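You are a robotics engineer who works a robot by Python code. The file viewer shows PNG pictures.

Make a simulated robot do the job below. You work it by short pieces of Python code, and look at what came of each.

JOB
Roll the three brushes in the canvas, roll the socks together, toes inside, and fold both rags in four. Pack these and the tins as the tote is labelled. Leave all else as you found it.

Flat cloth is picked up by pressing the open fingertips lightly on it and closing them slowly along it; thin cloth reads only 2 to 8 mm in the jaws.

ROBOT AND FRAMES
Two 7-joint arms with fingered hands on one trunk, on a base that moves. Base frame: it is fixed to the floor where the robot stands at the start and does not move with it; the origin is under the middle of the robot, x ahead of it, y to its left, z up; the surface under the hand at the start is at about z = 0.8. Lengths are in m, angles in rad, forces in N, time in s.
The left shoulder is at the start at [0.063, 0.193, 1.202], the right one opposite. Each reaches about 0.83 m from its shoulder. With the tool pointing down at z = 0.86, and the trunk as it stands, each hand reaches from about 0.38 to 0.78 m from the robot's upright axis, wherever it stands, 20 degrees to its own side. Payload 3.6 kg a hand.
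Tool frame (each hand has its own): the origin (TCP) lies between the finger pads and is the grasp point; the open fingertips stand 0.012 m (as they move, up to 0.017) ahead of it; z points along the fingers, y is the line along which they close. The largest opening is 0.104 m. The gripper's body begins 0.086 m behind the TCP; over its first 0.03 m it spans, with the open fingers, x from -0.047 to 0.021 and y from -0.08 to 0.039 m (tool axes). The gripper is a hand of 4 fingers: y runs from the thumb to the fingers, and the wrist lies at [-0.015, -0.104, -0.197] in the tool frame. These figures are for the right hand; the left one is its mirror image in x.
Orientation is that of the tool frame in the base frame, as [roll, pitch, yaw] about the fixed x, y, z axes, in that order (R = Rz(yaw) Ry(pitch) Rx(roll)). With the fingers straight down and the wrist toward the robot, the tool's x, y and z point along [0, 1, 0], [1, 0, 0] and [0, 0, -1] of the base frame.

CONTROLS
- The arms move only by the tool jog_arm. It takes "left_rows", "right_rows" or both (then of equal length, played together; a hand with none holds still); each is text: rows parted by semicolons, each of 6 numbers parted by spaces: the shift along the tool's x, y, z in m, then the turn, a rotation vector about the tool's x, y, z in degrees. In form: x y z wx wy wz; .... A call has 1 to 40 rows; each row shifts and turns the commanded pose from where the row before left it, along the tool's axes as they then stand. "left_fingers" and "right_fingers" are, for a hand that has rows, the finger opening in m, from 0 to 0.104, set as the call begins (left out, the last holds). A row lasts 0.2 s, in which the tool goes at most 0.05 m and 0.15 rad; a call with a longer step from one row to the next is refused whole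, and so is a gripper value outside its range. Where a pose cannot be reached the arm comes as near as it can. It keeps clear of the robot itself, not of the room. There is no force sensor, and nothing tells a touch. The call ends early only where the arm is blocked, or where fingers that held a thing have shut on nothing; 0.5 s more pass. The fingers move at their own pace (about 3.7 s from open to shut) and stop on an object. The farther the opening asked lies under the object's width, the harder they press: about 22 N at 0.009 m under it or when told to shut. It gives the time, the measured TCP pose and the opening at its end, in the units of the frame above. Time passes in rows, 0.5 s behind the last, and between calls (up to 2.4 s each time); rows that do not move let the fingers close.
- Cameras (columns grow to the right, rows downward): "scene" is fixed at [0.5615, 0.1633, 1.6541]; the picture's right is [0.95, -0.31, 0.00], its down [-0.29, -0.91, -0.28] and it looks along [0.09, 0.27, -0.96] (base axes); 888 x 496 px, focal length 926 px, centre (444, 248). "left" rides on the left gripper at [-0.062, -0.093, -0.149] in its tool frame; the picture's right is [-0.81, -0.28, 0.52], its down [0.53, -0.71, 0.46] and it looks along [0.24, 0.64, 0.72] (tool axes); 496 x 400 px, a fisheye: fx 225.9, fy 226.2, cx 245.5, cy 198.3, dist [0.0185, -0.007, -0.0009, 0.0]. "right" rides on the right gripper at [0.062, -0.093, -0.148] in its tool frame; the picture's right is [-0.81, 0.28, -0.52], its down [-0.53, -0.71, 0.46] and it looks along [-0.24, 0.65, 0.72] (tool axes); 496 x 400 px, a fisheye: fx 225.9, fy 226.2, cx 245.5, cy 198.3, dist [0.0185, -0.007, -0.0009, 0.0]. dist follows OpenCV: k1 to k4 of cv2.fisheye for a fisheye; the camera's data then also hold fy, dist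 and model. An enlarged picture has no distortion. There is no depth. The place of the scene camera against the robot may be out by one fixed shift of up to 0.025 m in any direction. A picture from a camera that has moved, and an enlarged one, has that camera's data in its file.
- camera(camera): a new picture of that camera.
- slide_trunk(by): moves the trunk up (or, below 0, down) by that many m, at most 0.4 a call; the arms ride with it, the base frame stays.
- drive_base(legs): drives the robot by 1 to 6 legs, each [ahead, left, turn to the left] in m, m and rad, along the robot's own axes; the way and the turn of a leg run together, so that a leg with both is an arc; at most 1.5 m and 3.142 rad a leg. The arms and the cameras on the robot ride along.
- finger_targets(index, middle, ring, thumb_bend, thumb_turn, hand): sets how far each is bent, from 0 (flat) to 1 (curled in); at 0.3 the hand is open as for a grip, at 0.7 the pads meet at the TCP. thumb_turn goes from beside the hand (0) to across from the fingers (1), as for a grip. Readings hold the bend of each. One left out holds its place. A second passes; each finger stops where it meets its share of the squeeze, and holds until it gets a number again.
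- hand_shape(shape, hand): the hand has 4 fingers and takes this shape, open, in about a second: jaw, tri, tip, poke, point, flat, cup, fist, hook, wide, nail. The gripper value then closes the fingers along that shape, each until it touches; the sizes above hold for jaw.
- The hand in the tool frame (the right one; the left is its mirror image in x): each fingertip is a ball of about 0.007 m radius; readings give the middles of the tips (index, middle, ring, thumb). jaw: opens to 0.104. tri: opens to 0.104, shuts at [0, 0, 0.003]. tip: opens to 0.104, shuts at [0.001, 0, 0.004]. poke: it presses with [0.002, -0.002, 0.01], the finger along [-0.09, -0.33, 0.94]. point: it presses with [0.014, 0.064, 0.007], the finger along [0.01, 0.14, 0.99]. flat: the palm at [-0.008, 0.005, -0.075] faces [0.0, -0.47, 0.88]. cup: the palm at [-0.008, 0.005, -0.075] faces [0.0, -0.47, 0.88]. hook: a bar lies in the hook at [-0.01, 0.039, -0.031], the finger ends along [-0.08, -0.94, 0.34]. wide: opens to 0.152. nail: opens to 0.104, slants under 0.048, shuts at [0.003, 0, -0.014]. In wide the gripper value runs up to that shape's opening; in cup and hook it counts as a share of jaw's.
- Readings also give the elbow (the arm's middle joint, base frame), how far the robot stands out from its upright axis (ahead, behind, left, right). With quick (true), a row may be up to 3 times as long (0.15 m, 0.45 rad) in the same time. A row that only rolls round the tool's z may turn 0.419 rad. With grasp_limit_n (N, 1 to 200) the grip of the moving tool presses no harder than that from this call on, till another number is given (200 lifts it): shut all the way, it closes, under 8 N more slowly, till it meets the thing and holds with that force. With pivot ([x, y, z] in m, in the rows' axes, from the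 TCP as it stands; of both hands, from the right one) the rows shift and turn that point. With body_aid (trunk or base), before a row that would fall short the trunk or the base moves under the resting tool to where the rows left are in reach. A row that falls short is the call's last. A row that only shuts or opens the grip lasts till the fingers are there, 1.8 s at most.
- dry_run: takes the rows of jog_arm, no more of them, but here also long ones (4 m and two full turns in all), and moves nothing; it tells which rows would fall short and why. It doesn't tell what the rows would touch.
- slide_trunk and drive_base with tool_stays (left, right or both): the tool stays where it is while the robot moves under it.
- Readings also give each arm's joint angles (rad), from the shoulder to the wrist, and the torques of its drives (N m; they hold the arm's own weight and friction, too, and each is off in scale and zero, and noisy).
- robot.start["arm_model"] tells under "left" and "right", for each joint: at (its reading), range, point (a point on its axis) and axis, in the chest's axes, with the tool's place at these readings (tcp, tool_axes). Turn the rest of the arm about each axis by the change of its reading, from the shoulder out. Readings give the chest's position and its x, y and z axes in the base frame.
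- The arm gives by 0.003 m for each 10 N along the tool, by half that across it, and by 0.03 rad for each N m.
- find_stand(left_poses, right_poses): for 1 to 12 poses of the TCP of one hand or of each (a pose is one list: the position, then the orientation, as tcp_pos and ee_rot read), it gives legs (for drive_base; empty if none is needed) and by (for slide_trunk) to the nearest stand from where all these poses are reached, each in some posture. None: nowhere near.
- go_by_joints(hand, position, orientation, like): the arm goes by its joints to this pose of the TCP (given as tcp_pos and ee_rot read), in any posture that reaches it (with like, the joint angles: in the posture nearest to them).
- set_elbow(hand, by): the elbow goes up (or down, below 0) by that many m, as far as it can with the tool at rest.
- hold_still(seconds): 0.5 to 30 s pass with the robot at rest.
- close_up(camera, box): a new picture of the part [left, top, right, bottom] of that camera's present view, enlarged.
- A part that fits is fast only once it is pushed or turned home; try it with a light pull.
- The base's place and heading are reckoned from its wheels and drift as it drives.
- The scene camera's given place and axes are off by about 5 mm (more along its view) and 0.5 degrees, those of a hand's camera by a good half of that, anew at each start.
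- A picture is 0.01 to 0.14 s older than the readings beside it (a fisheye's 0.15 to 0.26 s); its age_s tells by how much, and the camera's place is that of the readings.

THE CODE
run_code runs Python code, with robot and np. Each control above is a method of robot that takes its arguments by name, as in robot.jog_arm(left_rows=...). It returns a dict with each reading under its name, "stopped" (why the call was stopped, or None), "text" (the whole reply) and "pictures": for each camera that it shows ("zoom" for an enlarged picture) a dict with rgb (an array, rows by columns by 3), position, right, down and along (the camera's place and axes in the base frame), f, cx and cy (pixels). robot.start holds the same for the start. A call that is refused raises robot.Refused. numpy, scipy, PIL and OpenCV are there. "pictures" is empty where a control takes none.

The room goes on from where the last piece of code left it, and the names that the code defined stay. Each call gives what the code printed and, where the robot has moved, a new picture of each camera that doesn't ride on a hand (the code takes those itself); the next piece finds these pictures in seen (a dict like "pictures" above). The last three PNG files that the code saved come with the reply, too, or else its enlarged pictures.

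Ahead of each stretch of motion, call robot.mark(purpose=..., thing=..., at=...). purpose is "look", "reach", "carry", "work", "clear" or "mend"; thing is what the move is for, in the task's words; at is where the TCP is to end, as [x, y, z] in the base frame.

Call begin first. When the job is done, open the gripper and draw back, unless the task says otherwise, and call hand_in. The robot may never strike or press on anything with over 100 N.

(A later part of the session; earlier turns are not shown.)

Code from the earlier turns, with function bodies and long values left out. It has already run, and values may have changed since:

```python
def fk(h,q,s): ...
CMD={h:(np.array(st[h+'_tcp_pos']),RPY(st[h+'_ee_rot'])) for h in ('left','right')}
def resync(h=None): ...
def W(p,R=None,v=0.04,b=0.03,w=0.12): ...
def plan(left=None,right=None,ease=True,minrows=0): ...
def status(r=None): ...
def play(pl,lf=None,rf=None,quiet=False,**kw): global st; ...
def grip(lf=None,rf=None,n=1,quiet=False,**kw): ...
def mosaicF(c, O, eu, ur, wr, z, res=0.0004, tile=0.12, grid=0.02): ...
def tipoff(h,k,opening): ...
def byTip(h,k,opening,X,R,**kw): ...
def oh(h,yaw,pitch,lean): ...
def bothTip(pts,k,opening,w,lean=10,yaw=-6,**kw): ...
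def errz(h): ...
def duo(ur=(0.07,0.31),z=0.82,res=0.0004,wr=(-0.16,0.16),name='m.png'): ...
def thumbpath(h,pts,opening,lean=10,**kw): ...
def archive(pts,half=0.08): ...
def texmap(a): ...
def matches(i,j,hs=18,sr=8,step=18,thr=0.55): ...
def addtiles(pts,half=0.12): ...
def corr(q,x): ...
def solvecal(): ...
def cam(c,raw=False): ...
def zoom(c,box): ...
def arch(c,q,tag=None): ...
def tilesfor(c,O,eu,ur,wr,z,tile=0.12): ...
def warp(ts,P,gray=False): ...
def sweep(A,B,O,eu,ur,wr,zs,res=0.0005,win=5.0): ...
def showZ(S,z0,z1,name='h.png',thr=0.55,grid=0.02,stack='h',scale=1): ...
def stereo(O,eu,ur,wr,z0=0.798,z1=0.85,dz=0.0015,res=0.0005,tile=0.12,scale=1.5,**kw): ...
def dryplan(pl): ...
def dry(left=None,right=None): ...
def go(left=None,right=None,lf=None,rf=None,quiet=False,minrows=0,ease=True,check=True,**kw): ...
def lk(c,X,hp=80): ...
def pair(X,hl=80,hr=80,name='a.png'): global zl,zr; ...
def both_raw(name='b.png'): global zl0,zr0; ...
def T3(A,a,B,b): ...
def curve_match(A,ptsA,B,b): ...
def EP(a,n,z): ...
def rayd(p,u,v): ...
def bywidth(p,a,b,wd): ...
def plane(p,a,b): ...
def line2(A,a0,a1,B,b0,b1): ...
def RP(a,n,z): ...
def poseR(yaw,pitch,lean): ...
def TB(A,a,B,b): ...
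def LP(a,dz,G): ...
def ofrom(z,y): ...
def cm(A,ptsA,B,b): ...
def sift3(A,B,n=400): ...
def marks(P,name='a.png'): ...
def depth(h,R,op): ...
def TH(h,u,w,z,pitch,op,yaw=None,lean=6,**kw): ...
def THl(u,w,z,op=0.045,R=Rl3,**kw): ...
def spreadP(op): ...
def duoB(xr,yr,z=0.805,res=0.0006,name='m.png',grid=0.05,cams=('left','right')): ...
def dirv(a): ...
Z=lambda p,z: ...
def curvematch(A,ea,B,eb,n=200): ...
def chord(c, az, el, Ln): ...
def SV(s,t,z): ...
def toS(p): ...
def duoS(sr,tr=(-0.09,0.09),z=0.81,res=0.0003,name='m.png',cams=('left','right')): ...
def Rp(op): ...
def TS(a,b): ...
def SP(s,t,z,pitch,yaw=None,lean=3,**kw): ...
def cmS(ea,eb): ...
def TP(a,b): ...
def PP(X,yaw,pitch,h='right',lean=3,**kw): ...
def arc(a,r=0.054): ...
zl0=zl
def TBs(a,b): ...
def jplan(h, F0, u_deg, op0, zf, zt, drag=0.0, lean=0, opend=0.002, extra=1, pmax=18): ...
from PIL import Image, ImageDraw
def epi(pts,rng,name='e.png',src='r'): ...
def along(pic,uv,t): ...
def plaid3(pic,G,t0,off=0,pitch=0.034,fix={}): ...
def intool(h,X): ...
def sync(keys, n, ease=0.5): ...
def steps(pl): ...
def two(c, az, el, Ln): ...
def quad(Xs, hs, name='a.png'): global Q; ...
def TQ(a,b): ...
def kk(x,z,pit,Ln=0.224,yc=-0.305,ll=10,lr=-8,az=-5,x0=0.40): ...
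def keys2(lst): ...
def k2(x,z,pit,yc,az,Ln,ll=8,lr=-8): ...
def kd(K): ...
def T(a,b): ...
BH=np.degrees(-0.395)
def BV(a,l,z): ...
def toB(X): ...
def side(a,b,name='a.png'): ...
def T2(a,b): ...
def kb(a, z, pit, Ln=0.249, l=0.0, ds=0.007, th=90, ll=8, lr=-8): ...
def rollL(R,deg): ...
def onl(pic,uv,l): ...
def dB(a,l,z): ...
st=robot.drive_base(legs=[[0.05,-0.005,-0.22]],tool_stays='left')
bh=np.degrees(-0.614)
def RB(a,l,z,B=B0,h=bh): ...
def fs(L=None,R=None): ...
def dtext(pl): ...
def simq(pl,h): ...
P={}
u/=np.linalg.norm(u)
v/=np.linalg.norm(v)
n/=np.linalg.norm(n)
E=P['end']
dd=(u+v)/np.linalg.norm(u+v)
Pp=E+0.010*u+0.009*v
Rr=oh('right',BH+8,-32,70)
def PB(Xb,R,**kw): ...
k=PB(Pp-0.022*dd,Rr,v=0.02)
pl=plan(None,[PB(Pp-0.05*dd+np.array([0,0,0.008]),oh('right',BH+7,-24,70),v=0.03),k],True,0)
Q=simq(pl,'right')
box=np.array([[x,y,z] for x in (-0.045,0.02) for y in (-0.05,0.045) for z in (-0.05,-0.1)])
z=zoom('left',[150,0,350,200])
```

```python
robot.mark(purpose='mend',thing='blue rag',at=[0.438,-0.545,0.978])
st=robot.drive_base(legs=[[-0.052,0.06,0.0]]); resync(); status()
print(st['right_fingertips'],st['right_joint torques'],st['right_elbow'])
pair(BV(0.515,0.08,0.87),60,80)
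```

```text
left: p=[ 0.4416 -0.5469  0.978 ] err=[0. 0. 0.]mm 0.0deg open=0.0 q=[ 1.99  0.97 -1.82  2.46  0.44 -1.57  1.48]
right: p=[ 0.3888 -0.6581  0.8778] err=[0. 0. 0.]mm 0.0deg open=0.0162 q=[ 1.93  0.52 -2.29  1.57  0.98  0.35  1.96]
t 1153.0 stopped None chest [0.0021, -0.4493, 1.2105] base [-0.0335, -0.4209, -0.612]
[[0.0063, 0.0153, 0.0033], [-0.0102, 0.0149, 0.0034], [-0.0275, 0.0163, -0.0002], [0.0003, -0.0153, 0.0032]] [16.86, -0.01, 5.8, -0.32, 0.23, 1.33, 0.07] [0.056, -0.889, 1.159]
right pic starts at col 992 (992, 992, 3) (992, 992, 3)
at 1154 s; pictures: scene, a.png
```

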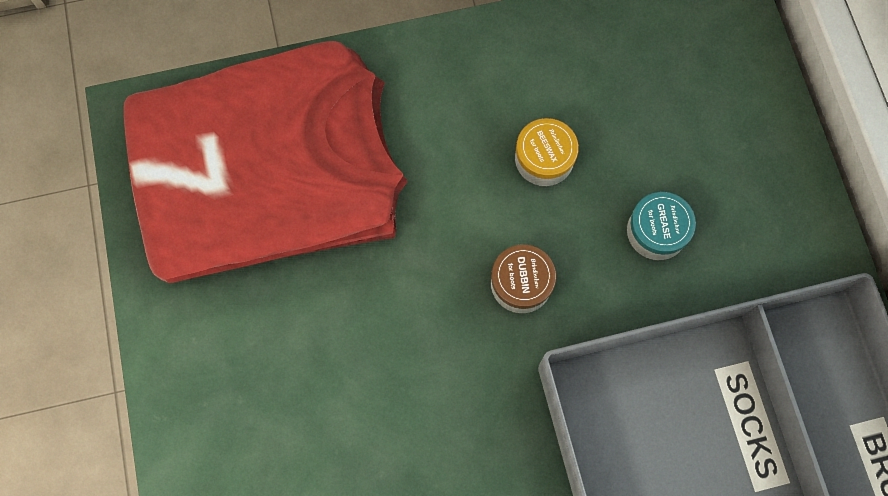

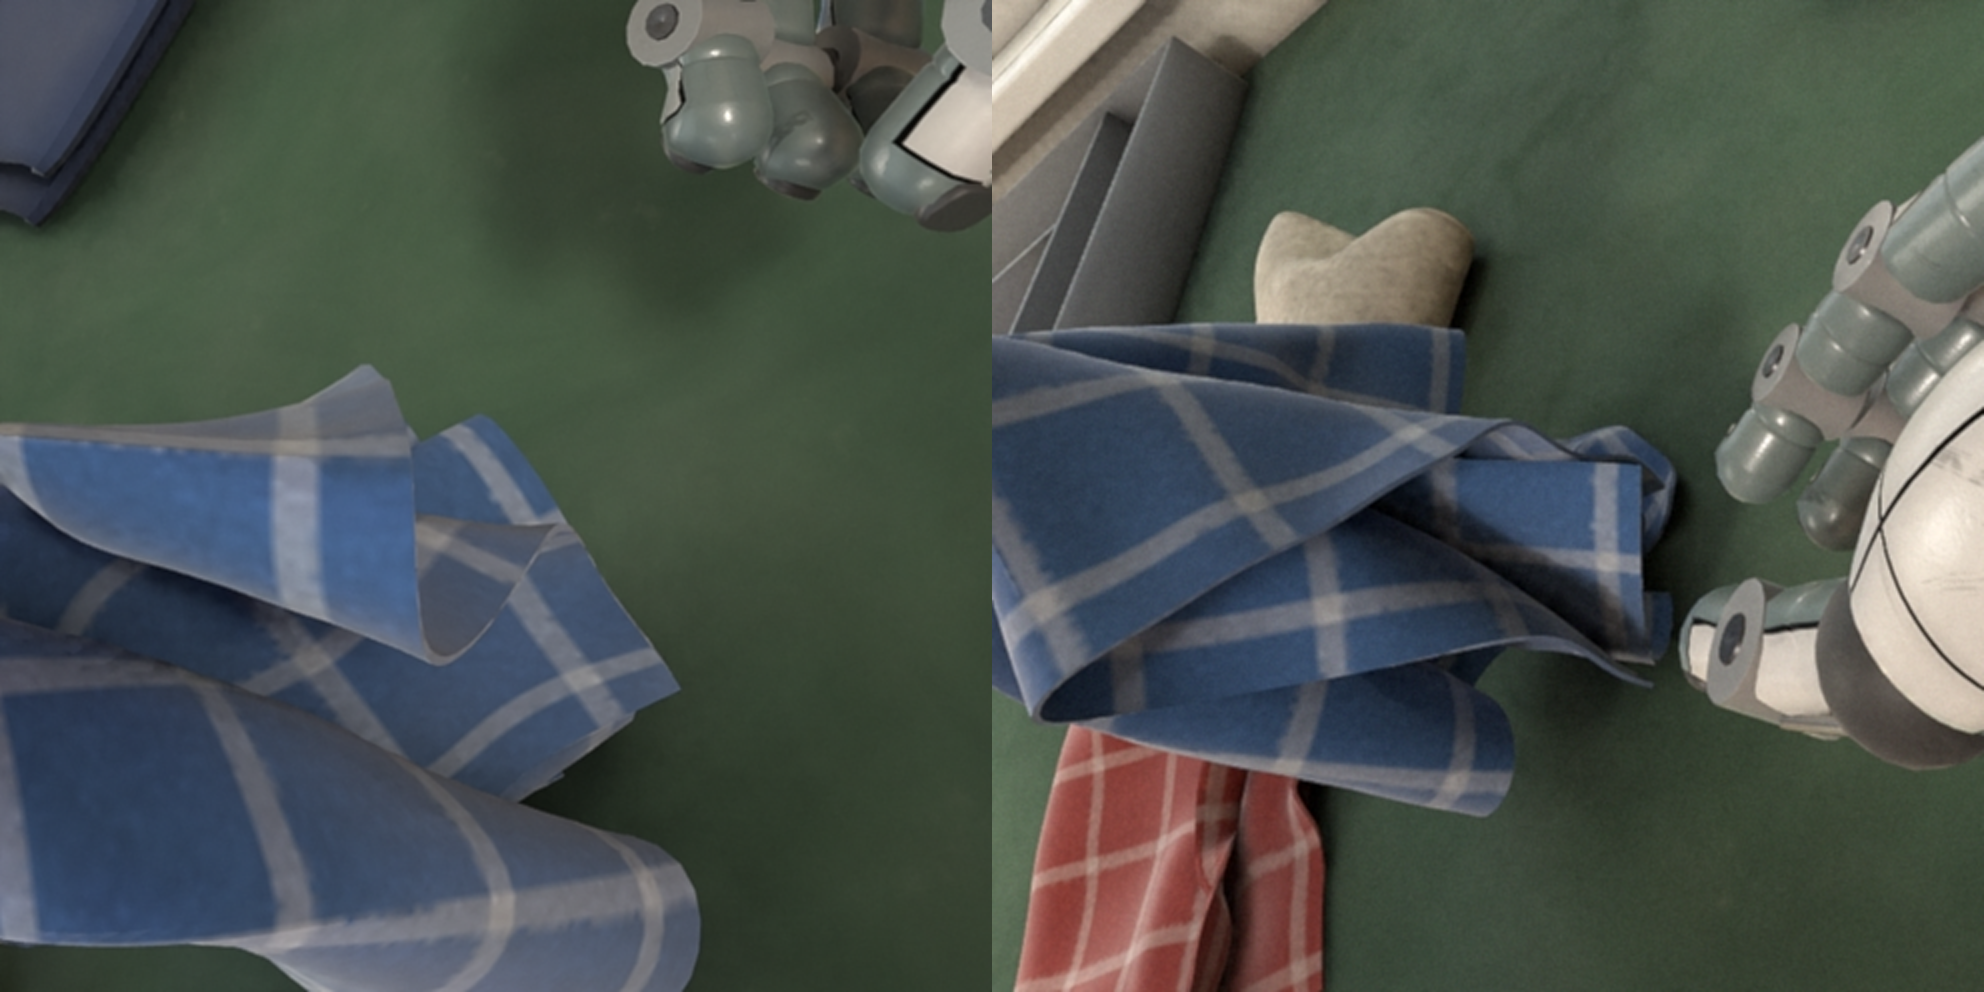

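```python
P={}
for nm,a,b in [('end',(481,414),(1641,464)),('foldstripe',(452,430),(1607,463)),('edge stripe',(556,520),(1642,563)),('L4 bend',(368,364),(1510,420)),('L1 edge',(560,528),(1530,640))]:
    X,e=TBs(a,b); P[nm]=toB(X); print(nm,np.round(toB(X),4),np.round(e,4))
u=P['foldstripe']-P['end']; u/=np.linalg.norm(u); v=P['edge stripe']-P['end']; v/=np.linalg.norm(v); n=np.cross(u,v); n/=np.linalg.norm(n)
print(u,v,n,u@v)
E=P['end']; dd=(u+v)/np.linalg.norm(u+v); Pp=E+0.010*u+0.009*v
def shelfclear(pl):
    Q=simq(pl,'right'); m=9
    for q in Q:
        pts=fk('right',q[:7],st)[2]
        seg=np.vstack([pts[3]+(pts[5]-pts[3])*t for t in np.linspace(0,1,8)]+[pts[5]+(pts[6]-pts[5])*2])
        for z in (0.864,1.075,1.265):
            for x in np.linspace(0.21,0.6,14):
                m=min(m,np.linalg.norm(seg-np.array([x,-0.957-(x-0.227)*0.11,z]),axis=1).min())
    return m
Rr=oh('right',BH+4,-30,70)
k=PB(Pp-0.020*dd,Rr,v=0.015)
pl=plan(None,[PB(Pp-0.045*dd+np.array([0,0,0.008]),oh('right',BH+5,-24,70),v=0.02),k],True,0)
print(dtext(pl),shelfclear(pl),toB(CMD['right'][0]))
```

```text
end [0.521  0.0691 0.8529] [0.0004 0.0004]
foldstripe [0.5197 0.0745 0.8576] [0.0003 0.0003]
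edge stripe [0.5041 0.0752 0.8407] [0.0012 0.0012]
L4 bend [0.5185 0.0742 0.8852] [0.0012 0.0012]
L1 edge [0.4826 0.0743 0.8672] [0.0042 0.0042]
[-0.1786699   0.74216726  0.64596039] [-0.77816587  0.28087644 -0.56175288] [-0.59842041 -0.60310398  0.52740743] -0.015377997352041154
['every row is in reach'] 0.11839095726491115 [0.4917 0.0061 0.8778]
at 1154 s; pictures: scene
```

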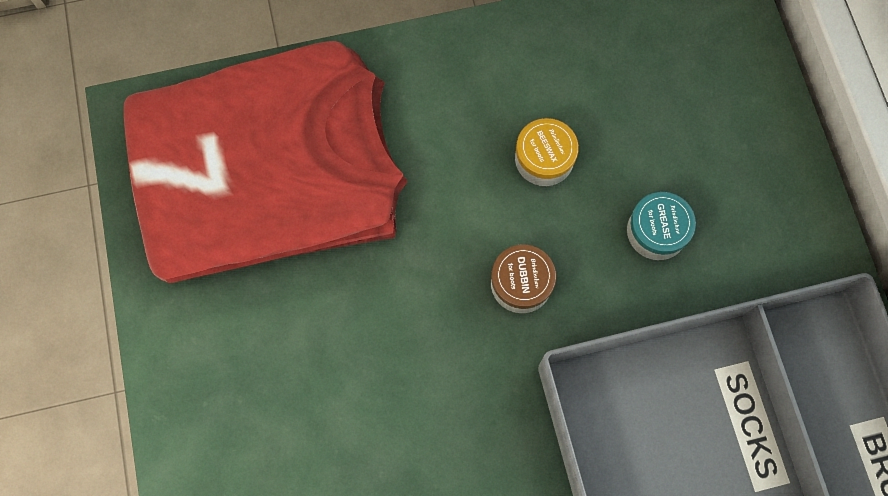

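```python
up=np.array([0,0,0.011]); Pp=Pp+up
k=PB(Pp-0.021*dd,Rr,v=0.015)
pl=plan([W(CMD['left'][0]+up,CMD['left'][1],v=0.01)],[PB(Pp-0.045*dd+np.array([0,0,0.004]),oh('right',BH+5,-24,70),v=0.02),k],True,0)
print(dtext(pl),shelfclear(pl))
robot.mark(purpose='mend',thing='blue rag',at=[float(x) for x in k['p']])
play(pl)
pair(BV(*Pp),36,45)
```

```text
['every row is in reach'] 0.11806946827145999
left: p=[ 0.4415 -0.5474  0.9889] err=[-0.1 -0.5 -0.1]mm 0.1deg open=0.0 q=[ 2.01  0.97 -1.8   2.47  0.47 -1.58  1.46]
right: p=[ 0.4428 -0.6217  0.8649] err=[ 0.2 -0.1 -0.2]mm 0.4deg open=0.0162 q=[ 1.99  0.22 -2.43  1.34  0.89  0.38  2.51]
t 1155.8 stopped None chest [0.0023, -0.4497, 1.2106] base [-0.0336, -0.4206, -0.612]
right pic starts at col 992 (992, 992, 3) (992, 992, 3)
at 1156 s; pictures: scene, a.png
```

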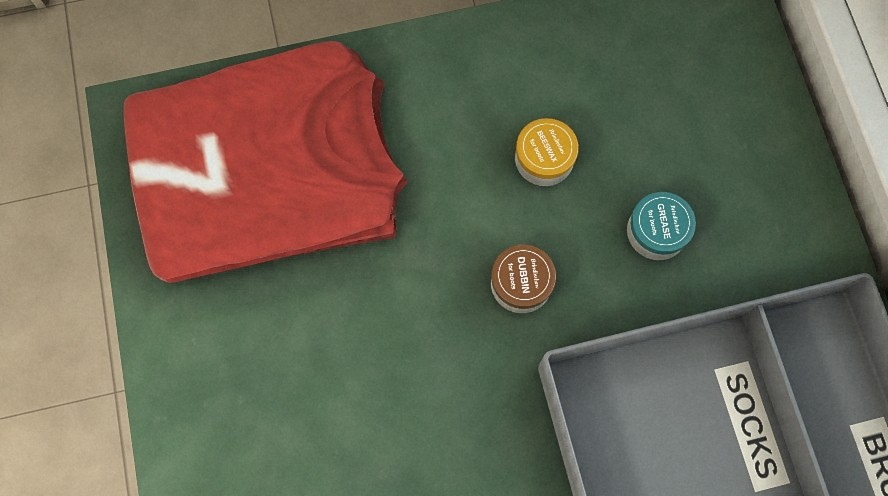

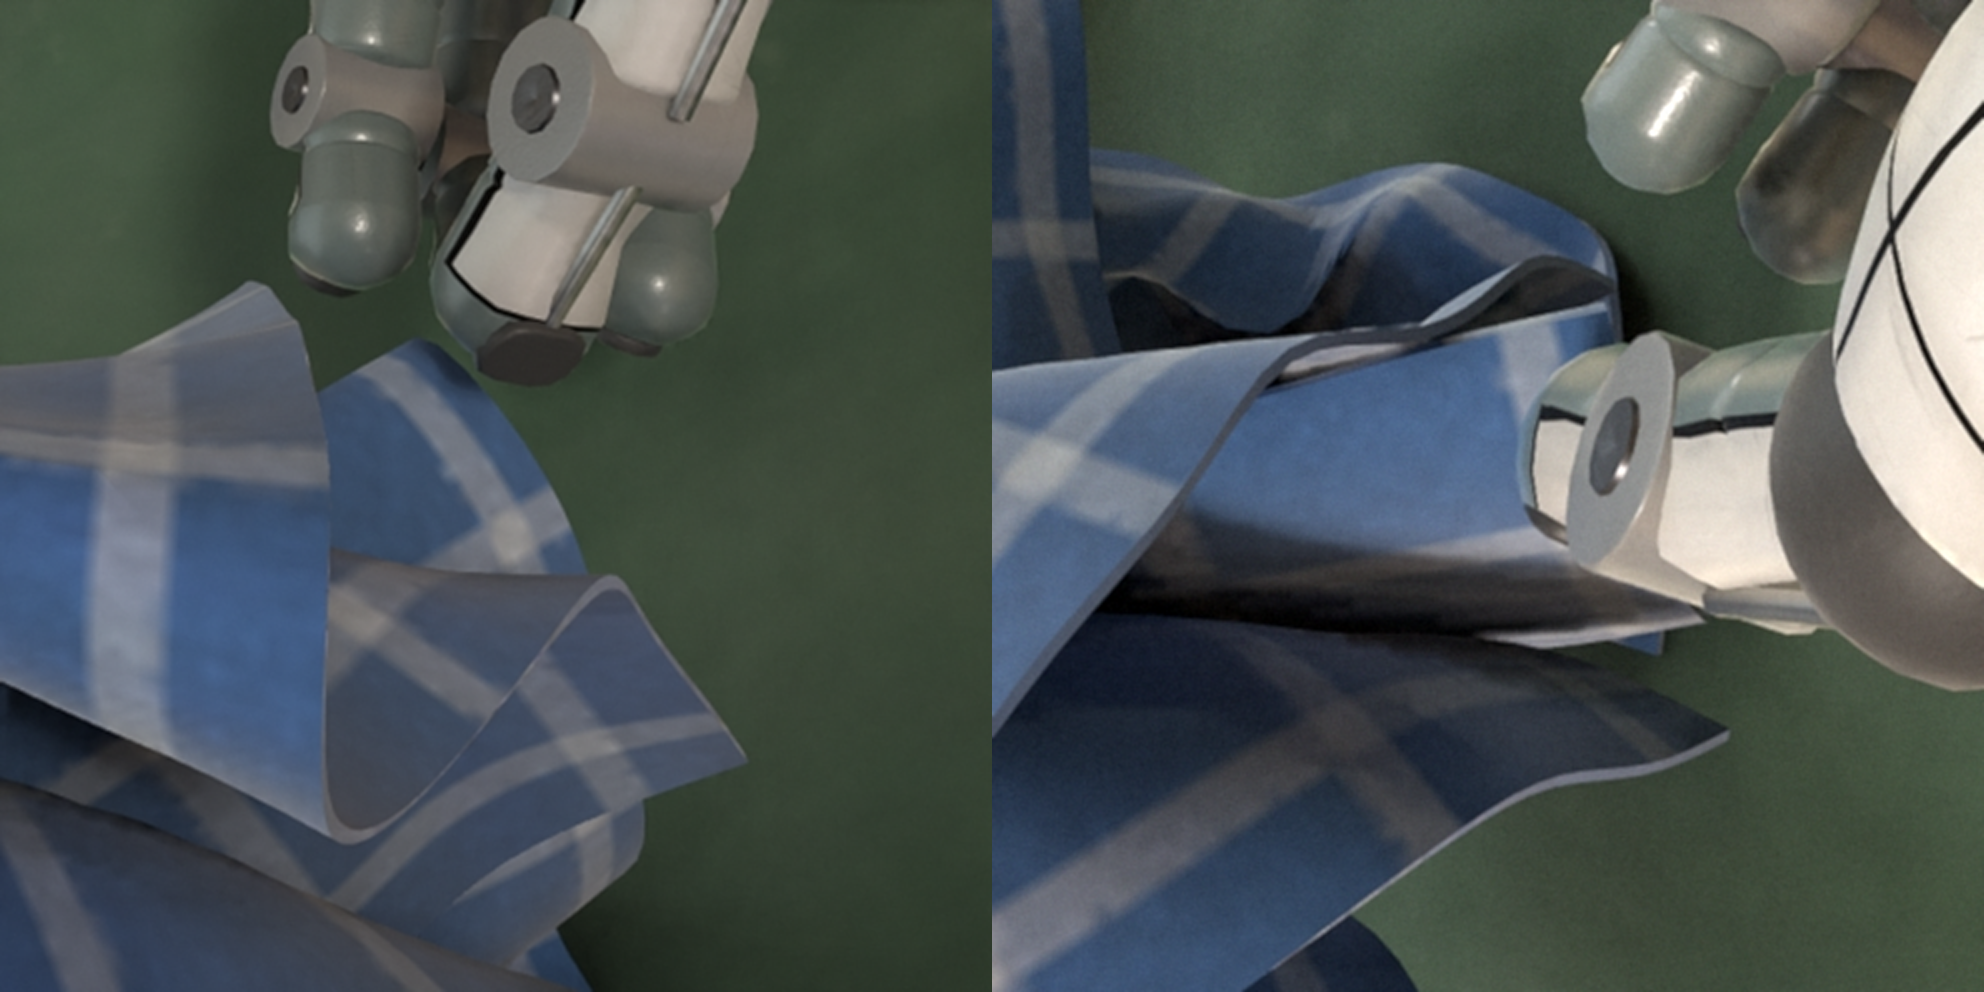

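```python
P={}
for nm,a,b in [('end',(420,340),(1605,308)),('foldstripe',(378,365),(1522,330)),('L4 bend',(258,284),(1300,345)),('L4 kink',(298,322),(1200,470)),('L1 corner',(746,760),(1728,735)),('cross',(508,535),(1550,550))]:
    X,e=TBs(a,b); P[nm]=toB(X); print(nm,np.round(toB(X),4),np.round(e,4),np.round(intool('right',X),4))
print(st['right_fingertips'])
epi([(1430,325),(1540,260),(1608,285),(1360,335)],(0.16,0.26,0.005))
```

```text
end [0.5256 0.0705 0.8625] [0.0001 0.0001] [0.0009 0.0004 0.0104]
foldstripe [0.5236 0.0755 0.8676] [0. 0.] [ 0.006  -0.0036  0.014 ]
L4 bend [0.5213 0.0762 0.8923] [0.0003 0.0003] [ 0.0253 -0.0179  0.0079]
L4 kink [0.5107 0.077  0.8993] [0.0013 0.0013] [ 0.0266 -0.0305  0.0091]
L1 corner [0.4879 0.0831 0.8301] [0.0005 0.0005] [-0.0376 -0.0152  0.0406]
cross [0.5052 0.0805 0.8584] [0.0002 0.0002] [-0.0078 -0.0146  0.0257]
[[0.0063, 0.0153, 0.0033], [-0.0102, 0.0149, 0.0034], [-0.0275, 0.0163, -0.0002], [0.0003, -0.0153, 0.0032]]
at 1156 s; pictures: e.png
```

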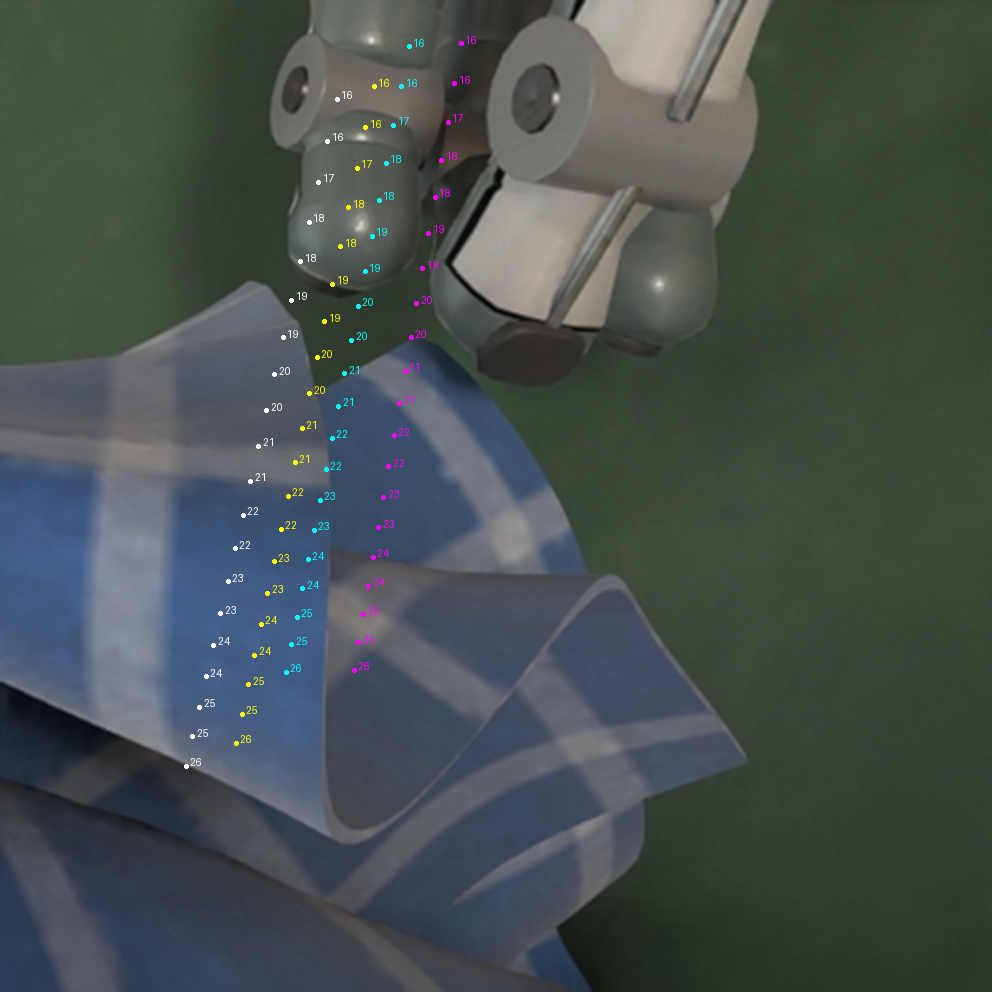

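```python
p,R=CMD['right']; p2=p+R@np.array([0.003,-0.0095,0.0195])
robot.mark(purpose='mend',thing='blue rag',at=[float(x) for x in p2])
go(right=[W(p2,R,v=0.007)])
pair(p2,36,45)
```

```text
left: p=[ 0.4415 -0.5474  0.9887] err=[-0.1 -0.5 -0.3]mm 0.1deg open=0.0 q=[ 2.01  0.97 -1.8   2.47  0.47 -1.58  1.46]
right: p=[ 0.4391 -0.6005  0.8662] err=[-0.1 -0.5 -0.3]mm 0.3deg open=0.0162 q=[ 1.97  0.23 -2.37  1.4   0.91  0.3   2.46]
t 1157.4 stopped None chest [0.0022, -0.4498, 1.2106] base [-0.0336, -0.4207, -0.612]
right pic starts at col 992 (992, 992, 3) (992, 992, 3)
at 1158 s; pictures: scene, a.png
```

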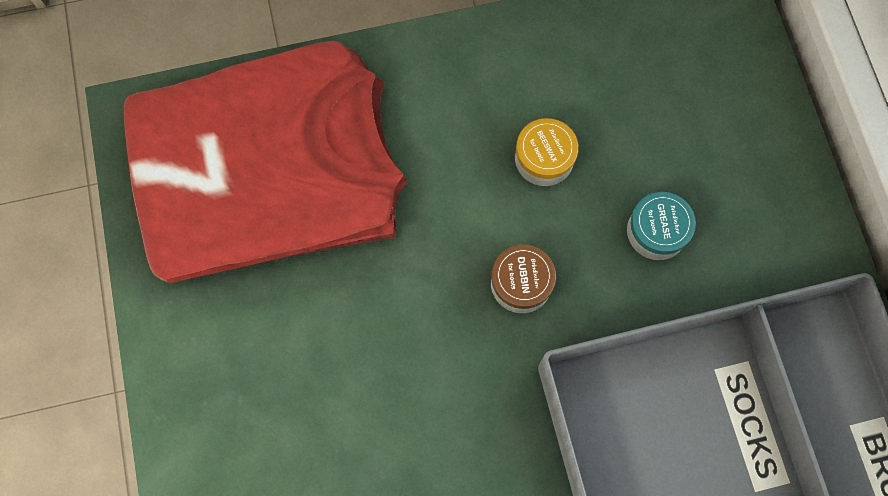

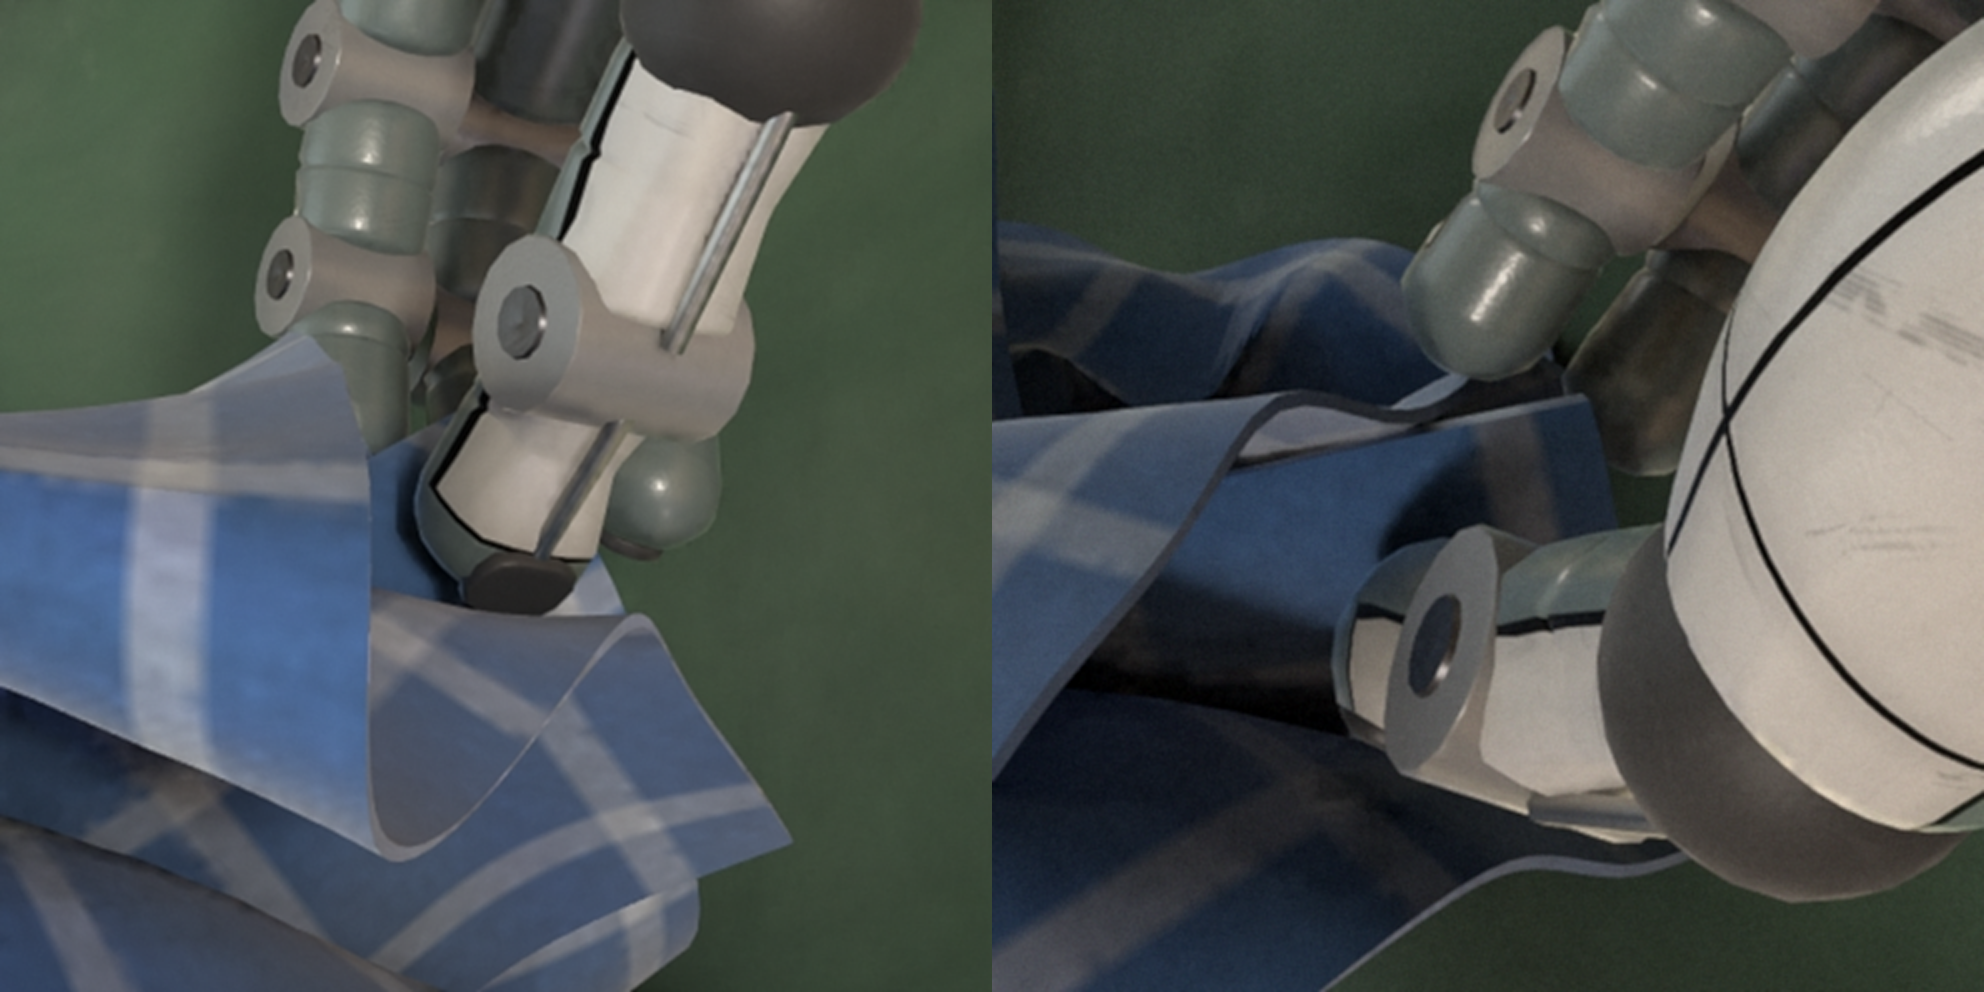

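```python
grip(rf=0.0,grasp_limit_n=15)
print(st['right_fingertips'])
pair(p2,45,55)
```

```text
left: p=[ 0.4415 -0.5474  0.9887] err=[-0.1 -0.5 -0.3]mm 0.1deg open=0.0 q=[ 2.01  0.97 -1.8   2.47  0.47 -1.58  1.46]
right: p=[ 0.4393 -0.6007  0.8663] err=[ 0.1 -0.7 -0.2]mm 0.3deg open=0.0 q=[ 1.97  0.23 -2.37  1.4   0.91  0.3   2.46]
t 1159.3 stopped None chest [0.0022, -0.4498, 1.2106] base [-0.0336, -0.4207, -0.612]
[[0.0037, 0.0054, 0.0049], [-0.011, 0.003, 0.0023], [-0.0281, -0.0011, 0.0005], [-0.0021, -0.0051, 0.0032]]
right pic starts at col 992 (992, 992, 3) (992, 992, 3)
at 1160 s; pictures: scene, a.png
```

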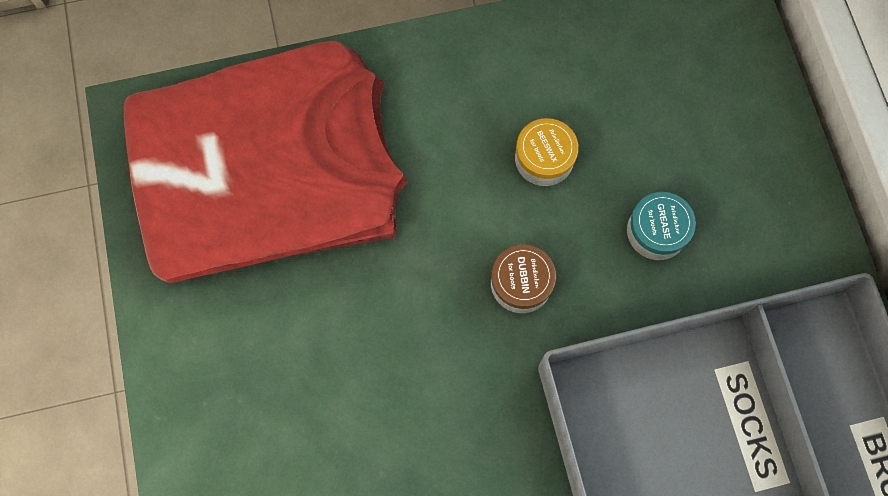

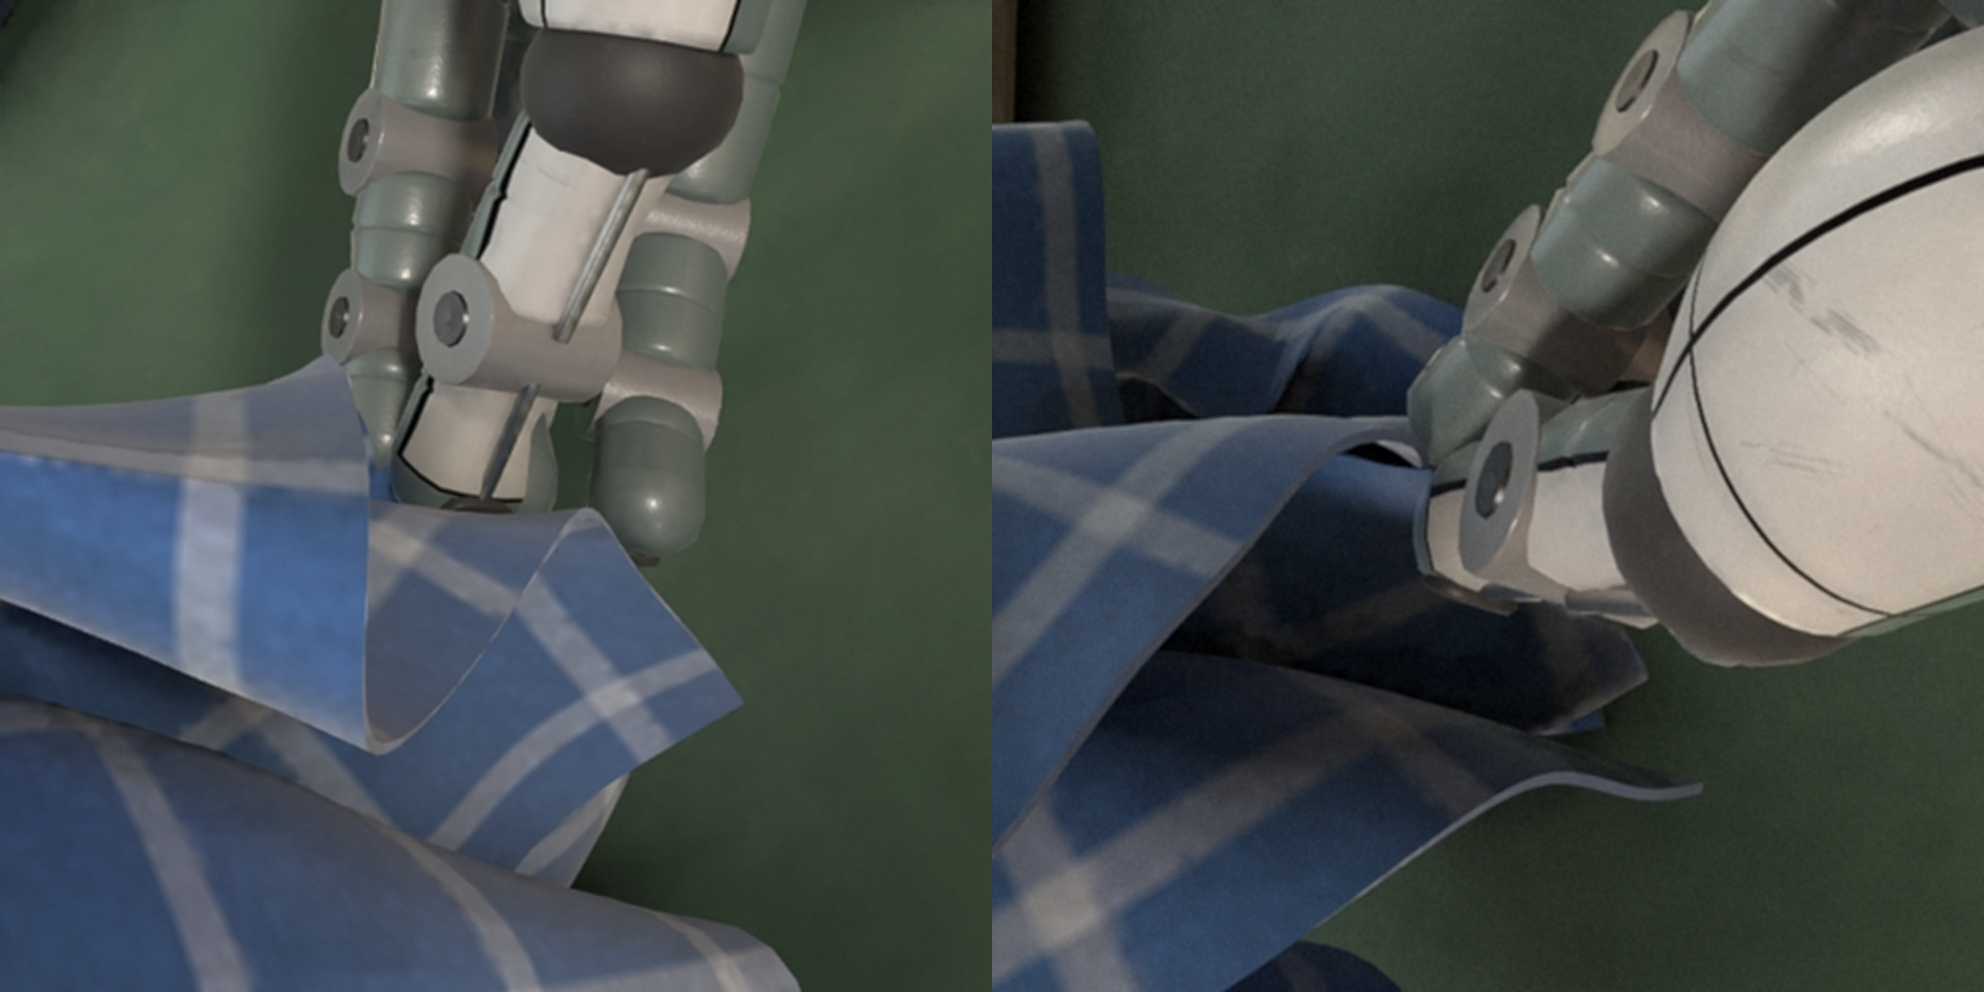

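```python
Lb=toB(CMD['left'][0]); Rb_=toB(CMD['right'][0]); print(Lb,Rb_-Lb)
L1=Lb+np.array([0.012,-0.004,0.002]); L2=Lb+np.array([0.025,-0.008,0.005])
keys={'left':[W(BV(*L1),oh('left',bh-4,14,-9)),W(BV(*L2),oh('left',bh-4,12,-3))],
      'right':[PB(L1+np.array([0.008,-0.068,-0.092]),oh('right',BH-2,-22,70)),PB(L2+np.array([-0.008,-0.074,-0.052]),oh('right',BH-8,-10,68))]}
pl=sync(keys,12); print(dtext(pl),shelfclear(pl))
robot.mark(purpose='mend',thing='blue rag',at=[float(x) for x in keys['right'][-1]['p']])
try: play(pl)
except RuntimeError as e: print(e)
pair(BV(*(L2+np.array([0,-0.02,-0.07]))),95,110)
```

```text
[0.4977 0.129  0.989 ] [ 0.0182 -0.0499 -0.1225]
['every row is in reach'] 0.13395496062843215
left: p=[ 0.4622 -0.5643  0.9938] err=[ 0.6 -0.3 -0.2]mm 0.2deg open=0.0 q=[ 2.01  1.07 -1.72  2.36  0.61 -1.29  1.39]
right: p=[ 0.4246 -0.6325  0.9433] err=[ 0.3 -0.4  0. ]mm 0.3deg open=0.0 q=[ 1.48  0.65 -1.5   1.85  0.53 -0.34  2.1 ]
t 1164.0 stopped None chest [0.0022, -0.4498, 1.2105] base [-0.0336, -0.4207, -0.612]
right pic starts at col 992 (992, 992, 3) (992, 992, 3)
at 1164 s; pictures: scene, a.png
```

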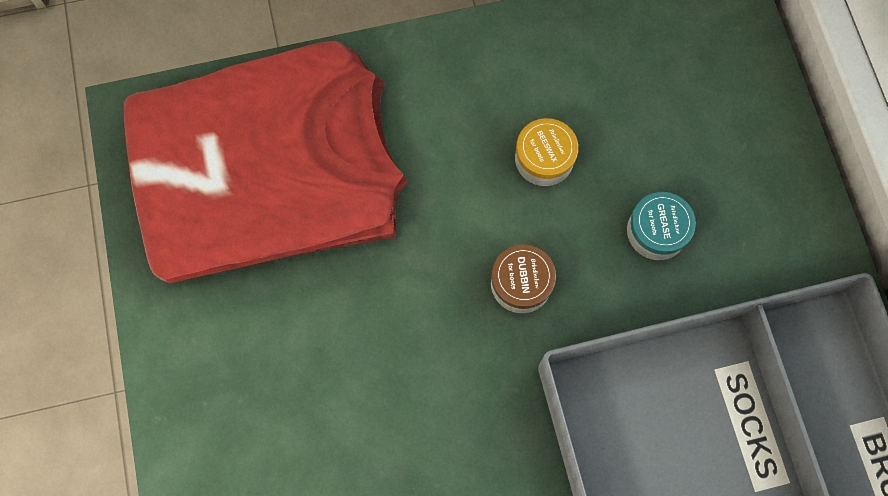

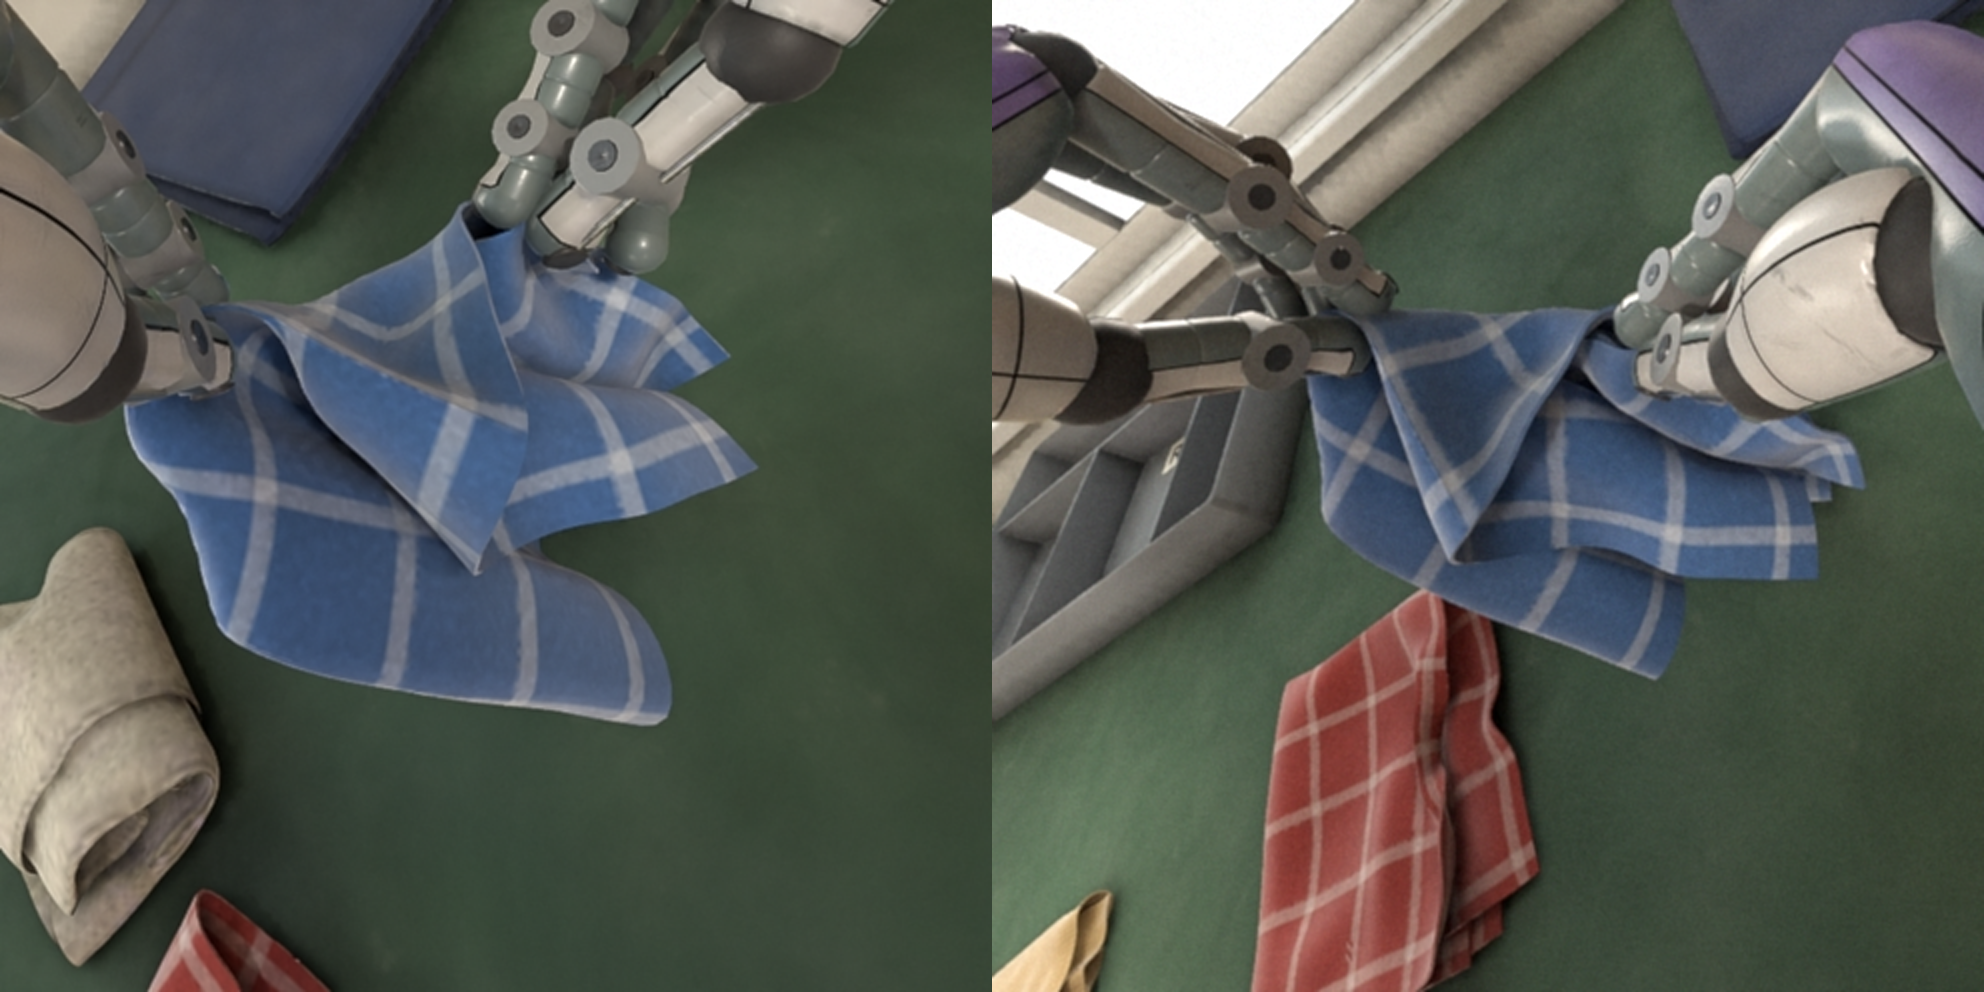

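```python
Lb=toB(CMD['left'][0]); print(Lb, toB(CMD['right'][0])-Lb)
for nm,a,b in [('outer stripe end',(526,428),(1482,515)),('flute',(477,572),(1455,560)),('L4 edge stripe',(482,272),(1562,385)),('L4 top',(465,205),(1612,310)),('centre',(228,636),(1325,518)),('L1 corner',(757,466),(1817,577)),('L2 corner',(729,356),(1864,488)),('tube bottom',(665,720),(1657,678))]:
    X,e=TBs(a,b); print(nm,np.round(toB(X)-Lb,4),np.round(e,4))
both_raw()
```

```text
[0.5227 0.121  0.994 ] [-0.0082 -0.0772 -0.0507]
outer stripe end [-0.0486 -0.0363 -0.0366] [0.0003 0.0003]
flute [-0.0533 -0.0094 -0.0528] [0.001 0.001]
L4 edge stripe [-0.0173 -0.0542 -0.038 ] [0.0011 0.0011]
L4 top [ 0.0032 -0.0647 -0.042 ] [0.0007 0.0007]
centre [-0.0392  0.0367 -0.0369] [0.0012 0.0012]
L1 corner [-0.0437 -0.0725 -0.1372] [0.0001 0.0001]
L2 corner [-0.0208 -0.0915 -0.1346] [0.0001 0.0001]
tube bottom [-0.0681 -0.0108 -0.1415] [0.0002 0.0002]
at 1164 s; pictures: b.png
```

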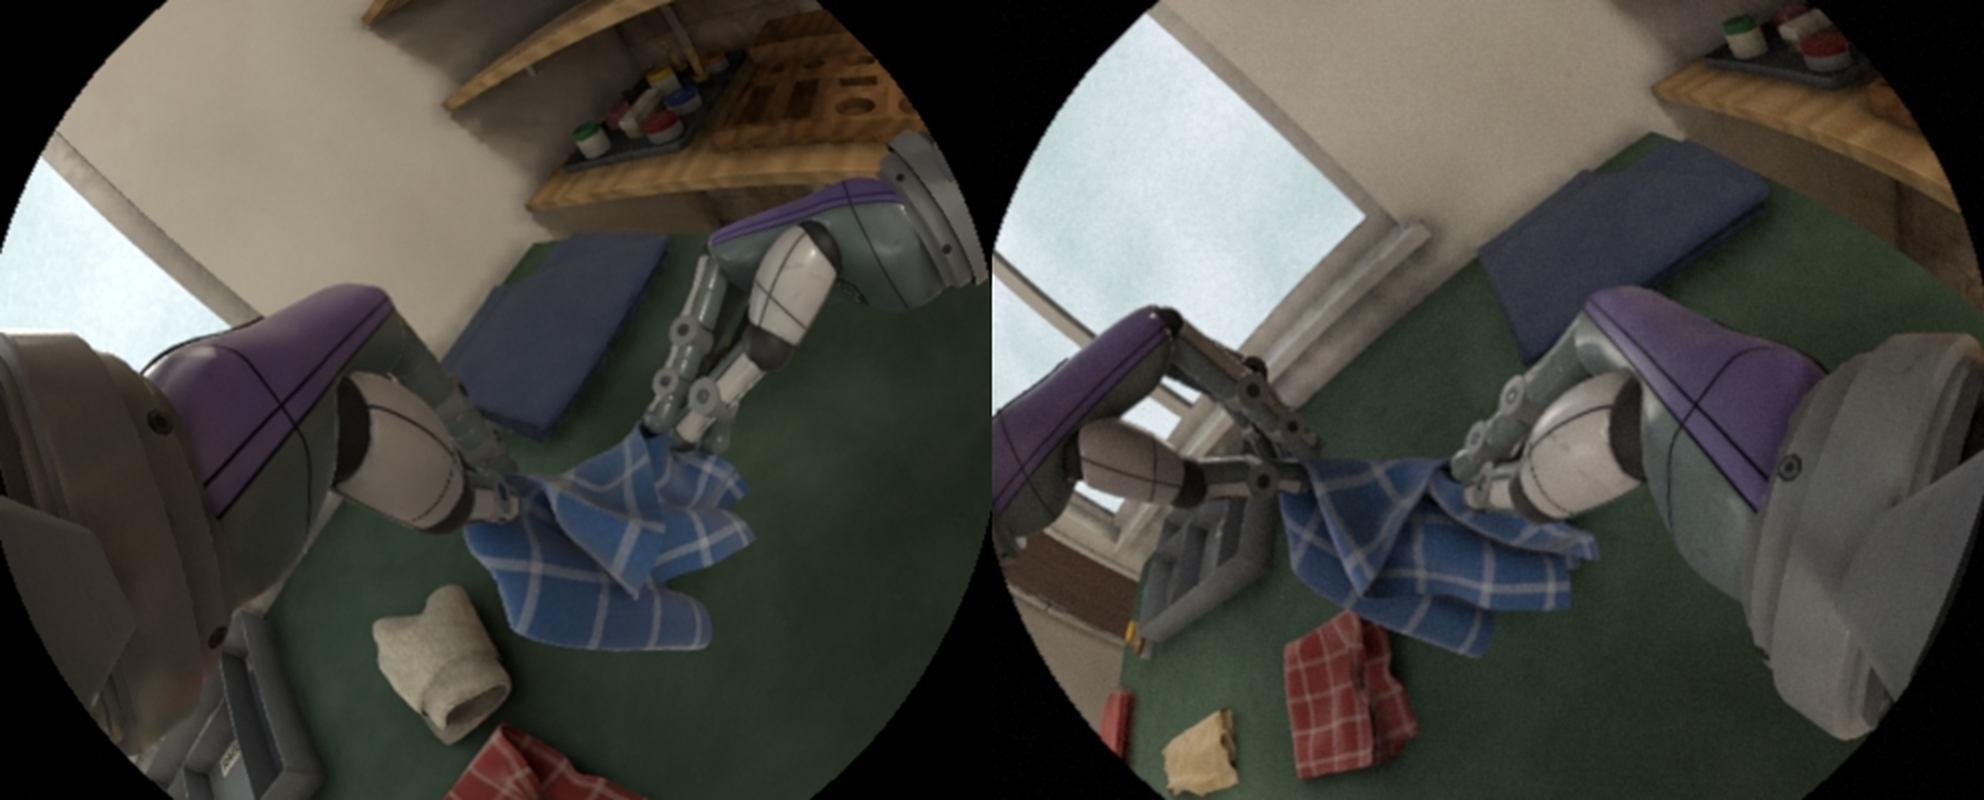

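```python
La=np.array([0.522,0.098,0.942]); Lb_=np.array([0.562,0.085,0.905]); Lc=np.array([0.598,0.078,0.864])
keys={'left':[W(BV(*La),oh('left',bh-2,8,0)),W(BV(*Lb_),oh('left',bh,0,2)),W(BV(*Lc),oh('left',bh+2,-8,4))],
      'right':[PB(La+np.array([-0.016,-0.070,-0.030]),oh('right',BH-8,-8,66)),PB(Lb_+np.array([-0.020,-0.067,-0.018]),oh('right',BH-8,-8,64)),PB(Lc+np.array([-0.020,-0.066,-0.010]),oh('right',BH-8,-10,62))]}
pl=sync(keys,18); print(dtext(pl),shelfclear(pl)); steps(pl)
Q=simq(pl,'left'); print(np.round(Q[-1],2))
```

```text
['every row is in reach'] 0.13224644512014247
left max step 0.0132 max rot 0.032
right max step 0.011 max rot 0.009
dist [0.091 0.089 0.088 0.086 0.084 0.082 0.079 0.078 0.077 0.076 0.075 0.074 0.074 0.073 0.073 0.073 0.073 0.072]
[ 1.84  0.74 -1.75  1.66  0.95 -1.    1.22  0.    0.  ]
at 1164 s; pictures: scene
```

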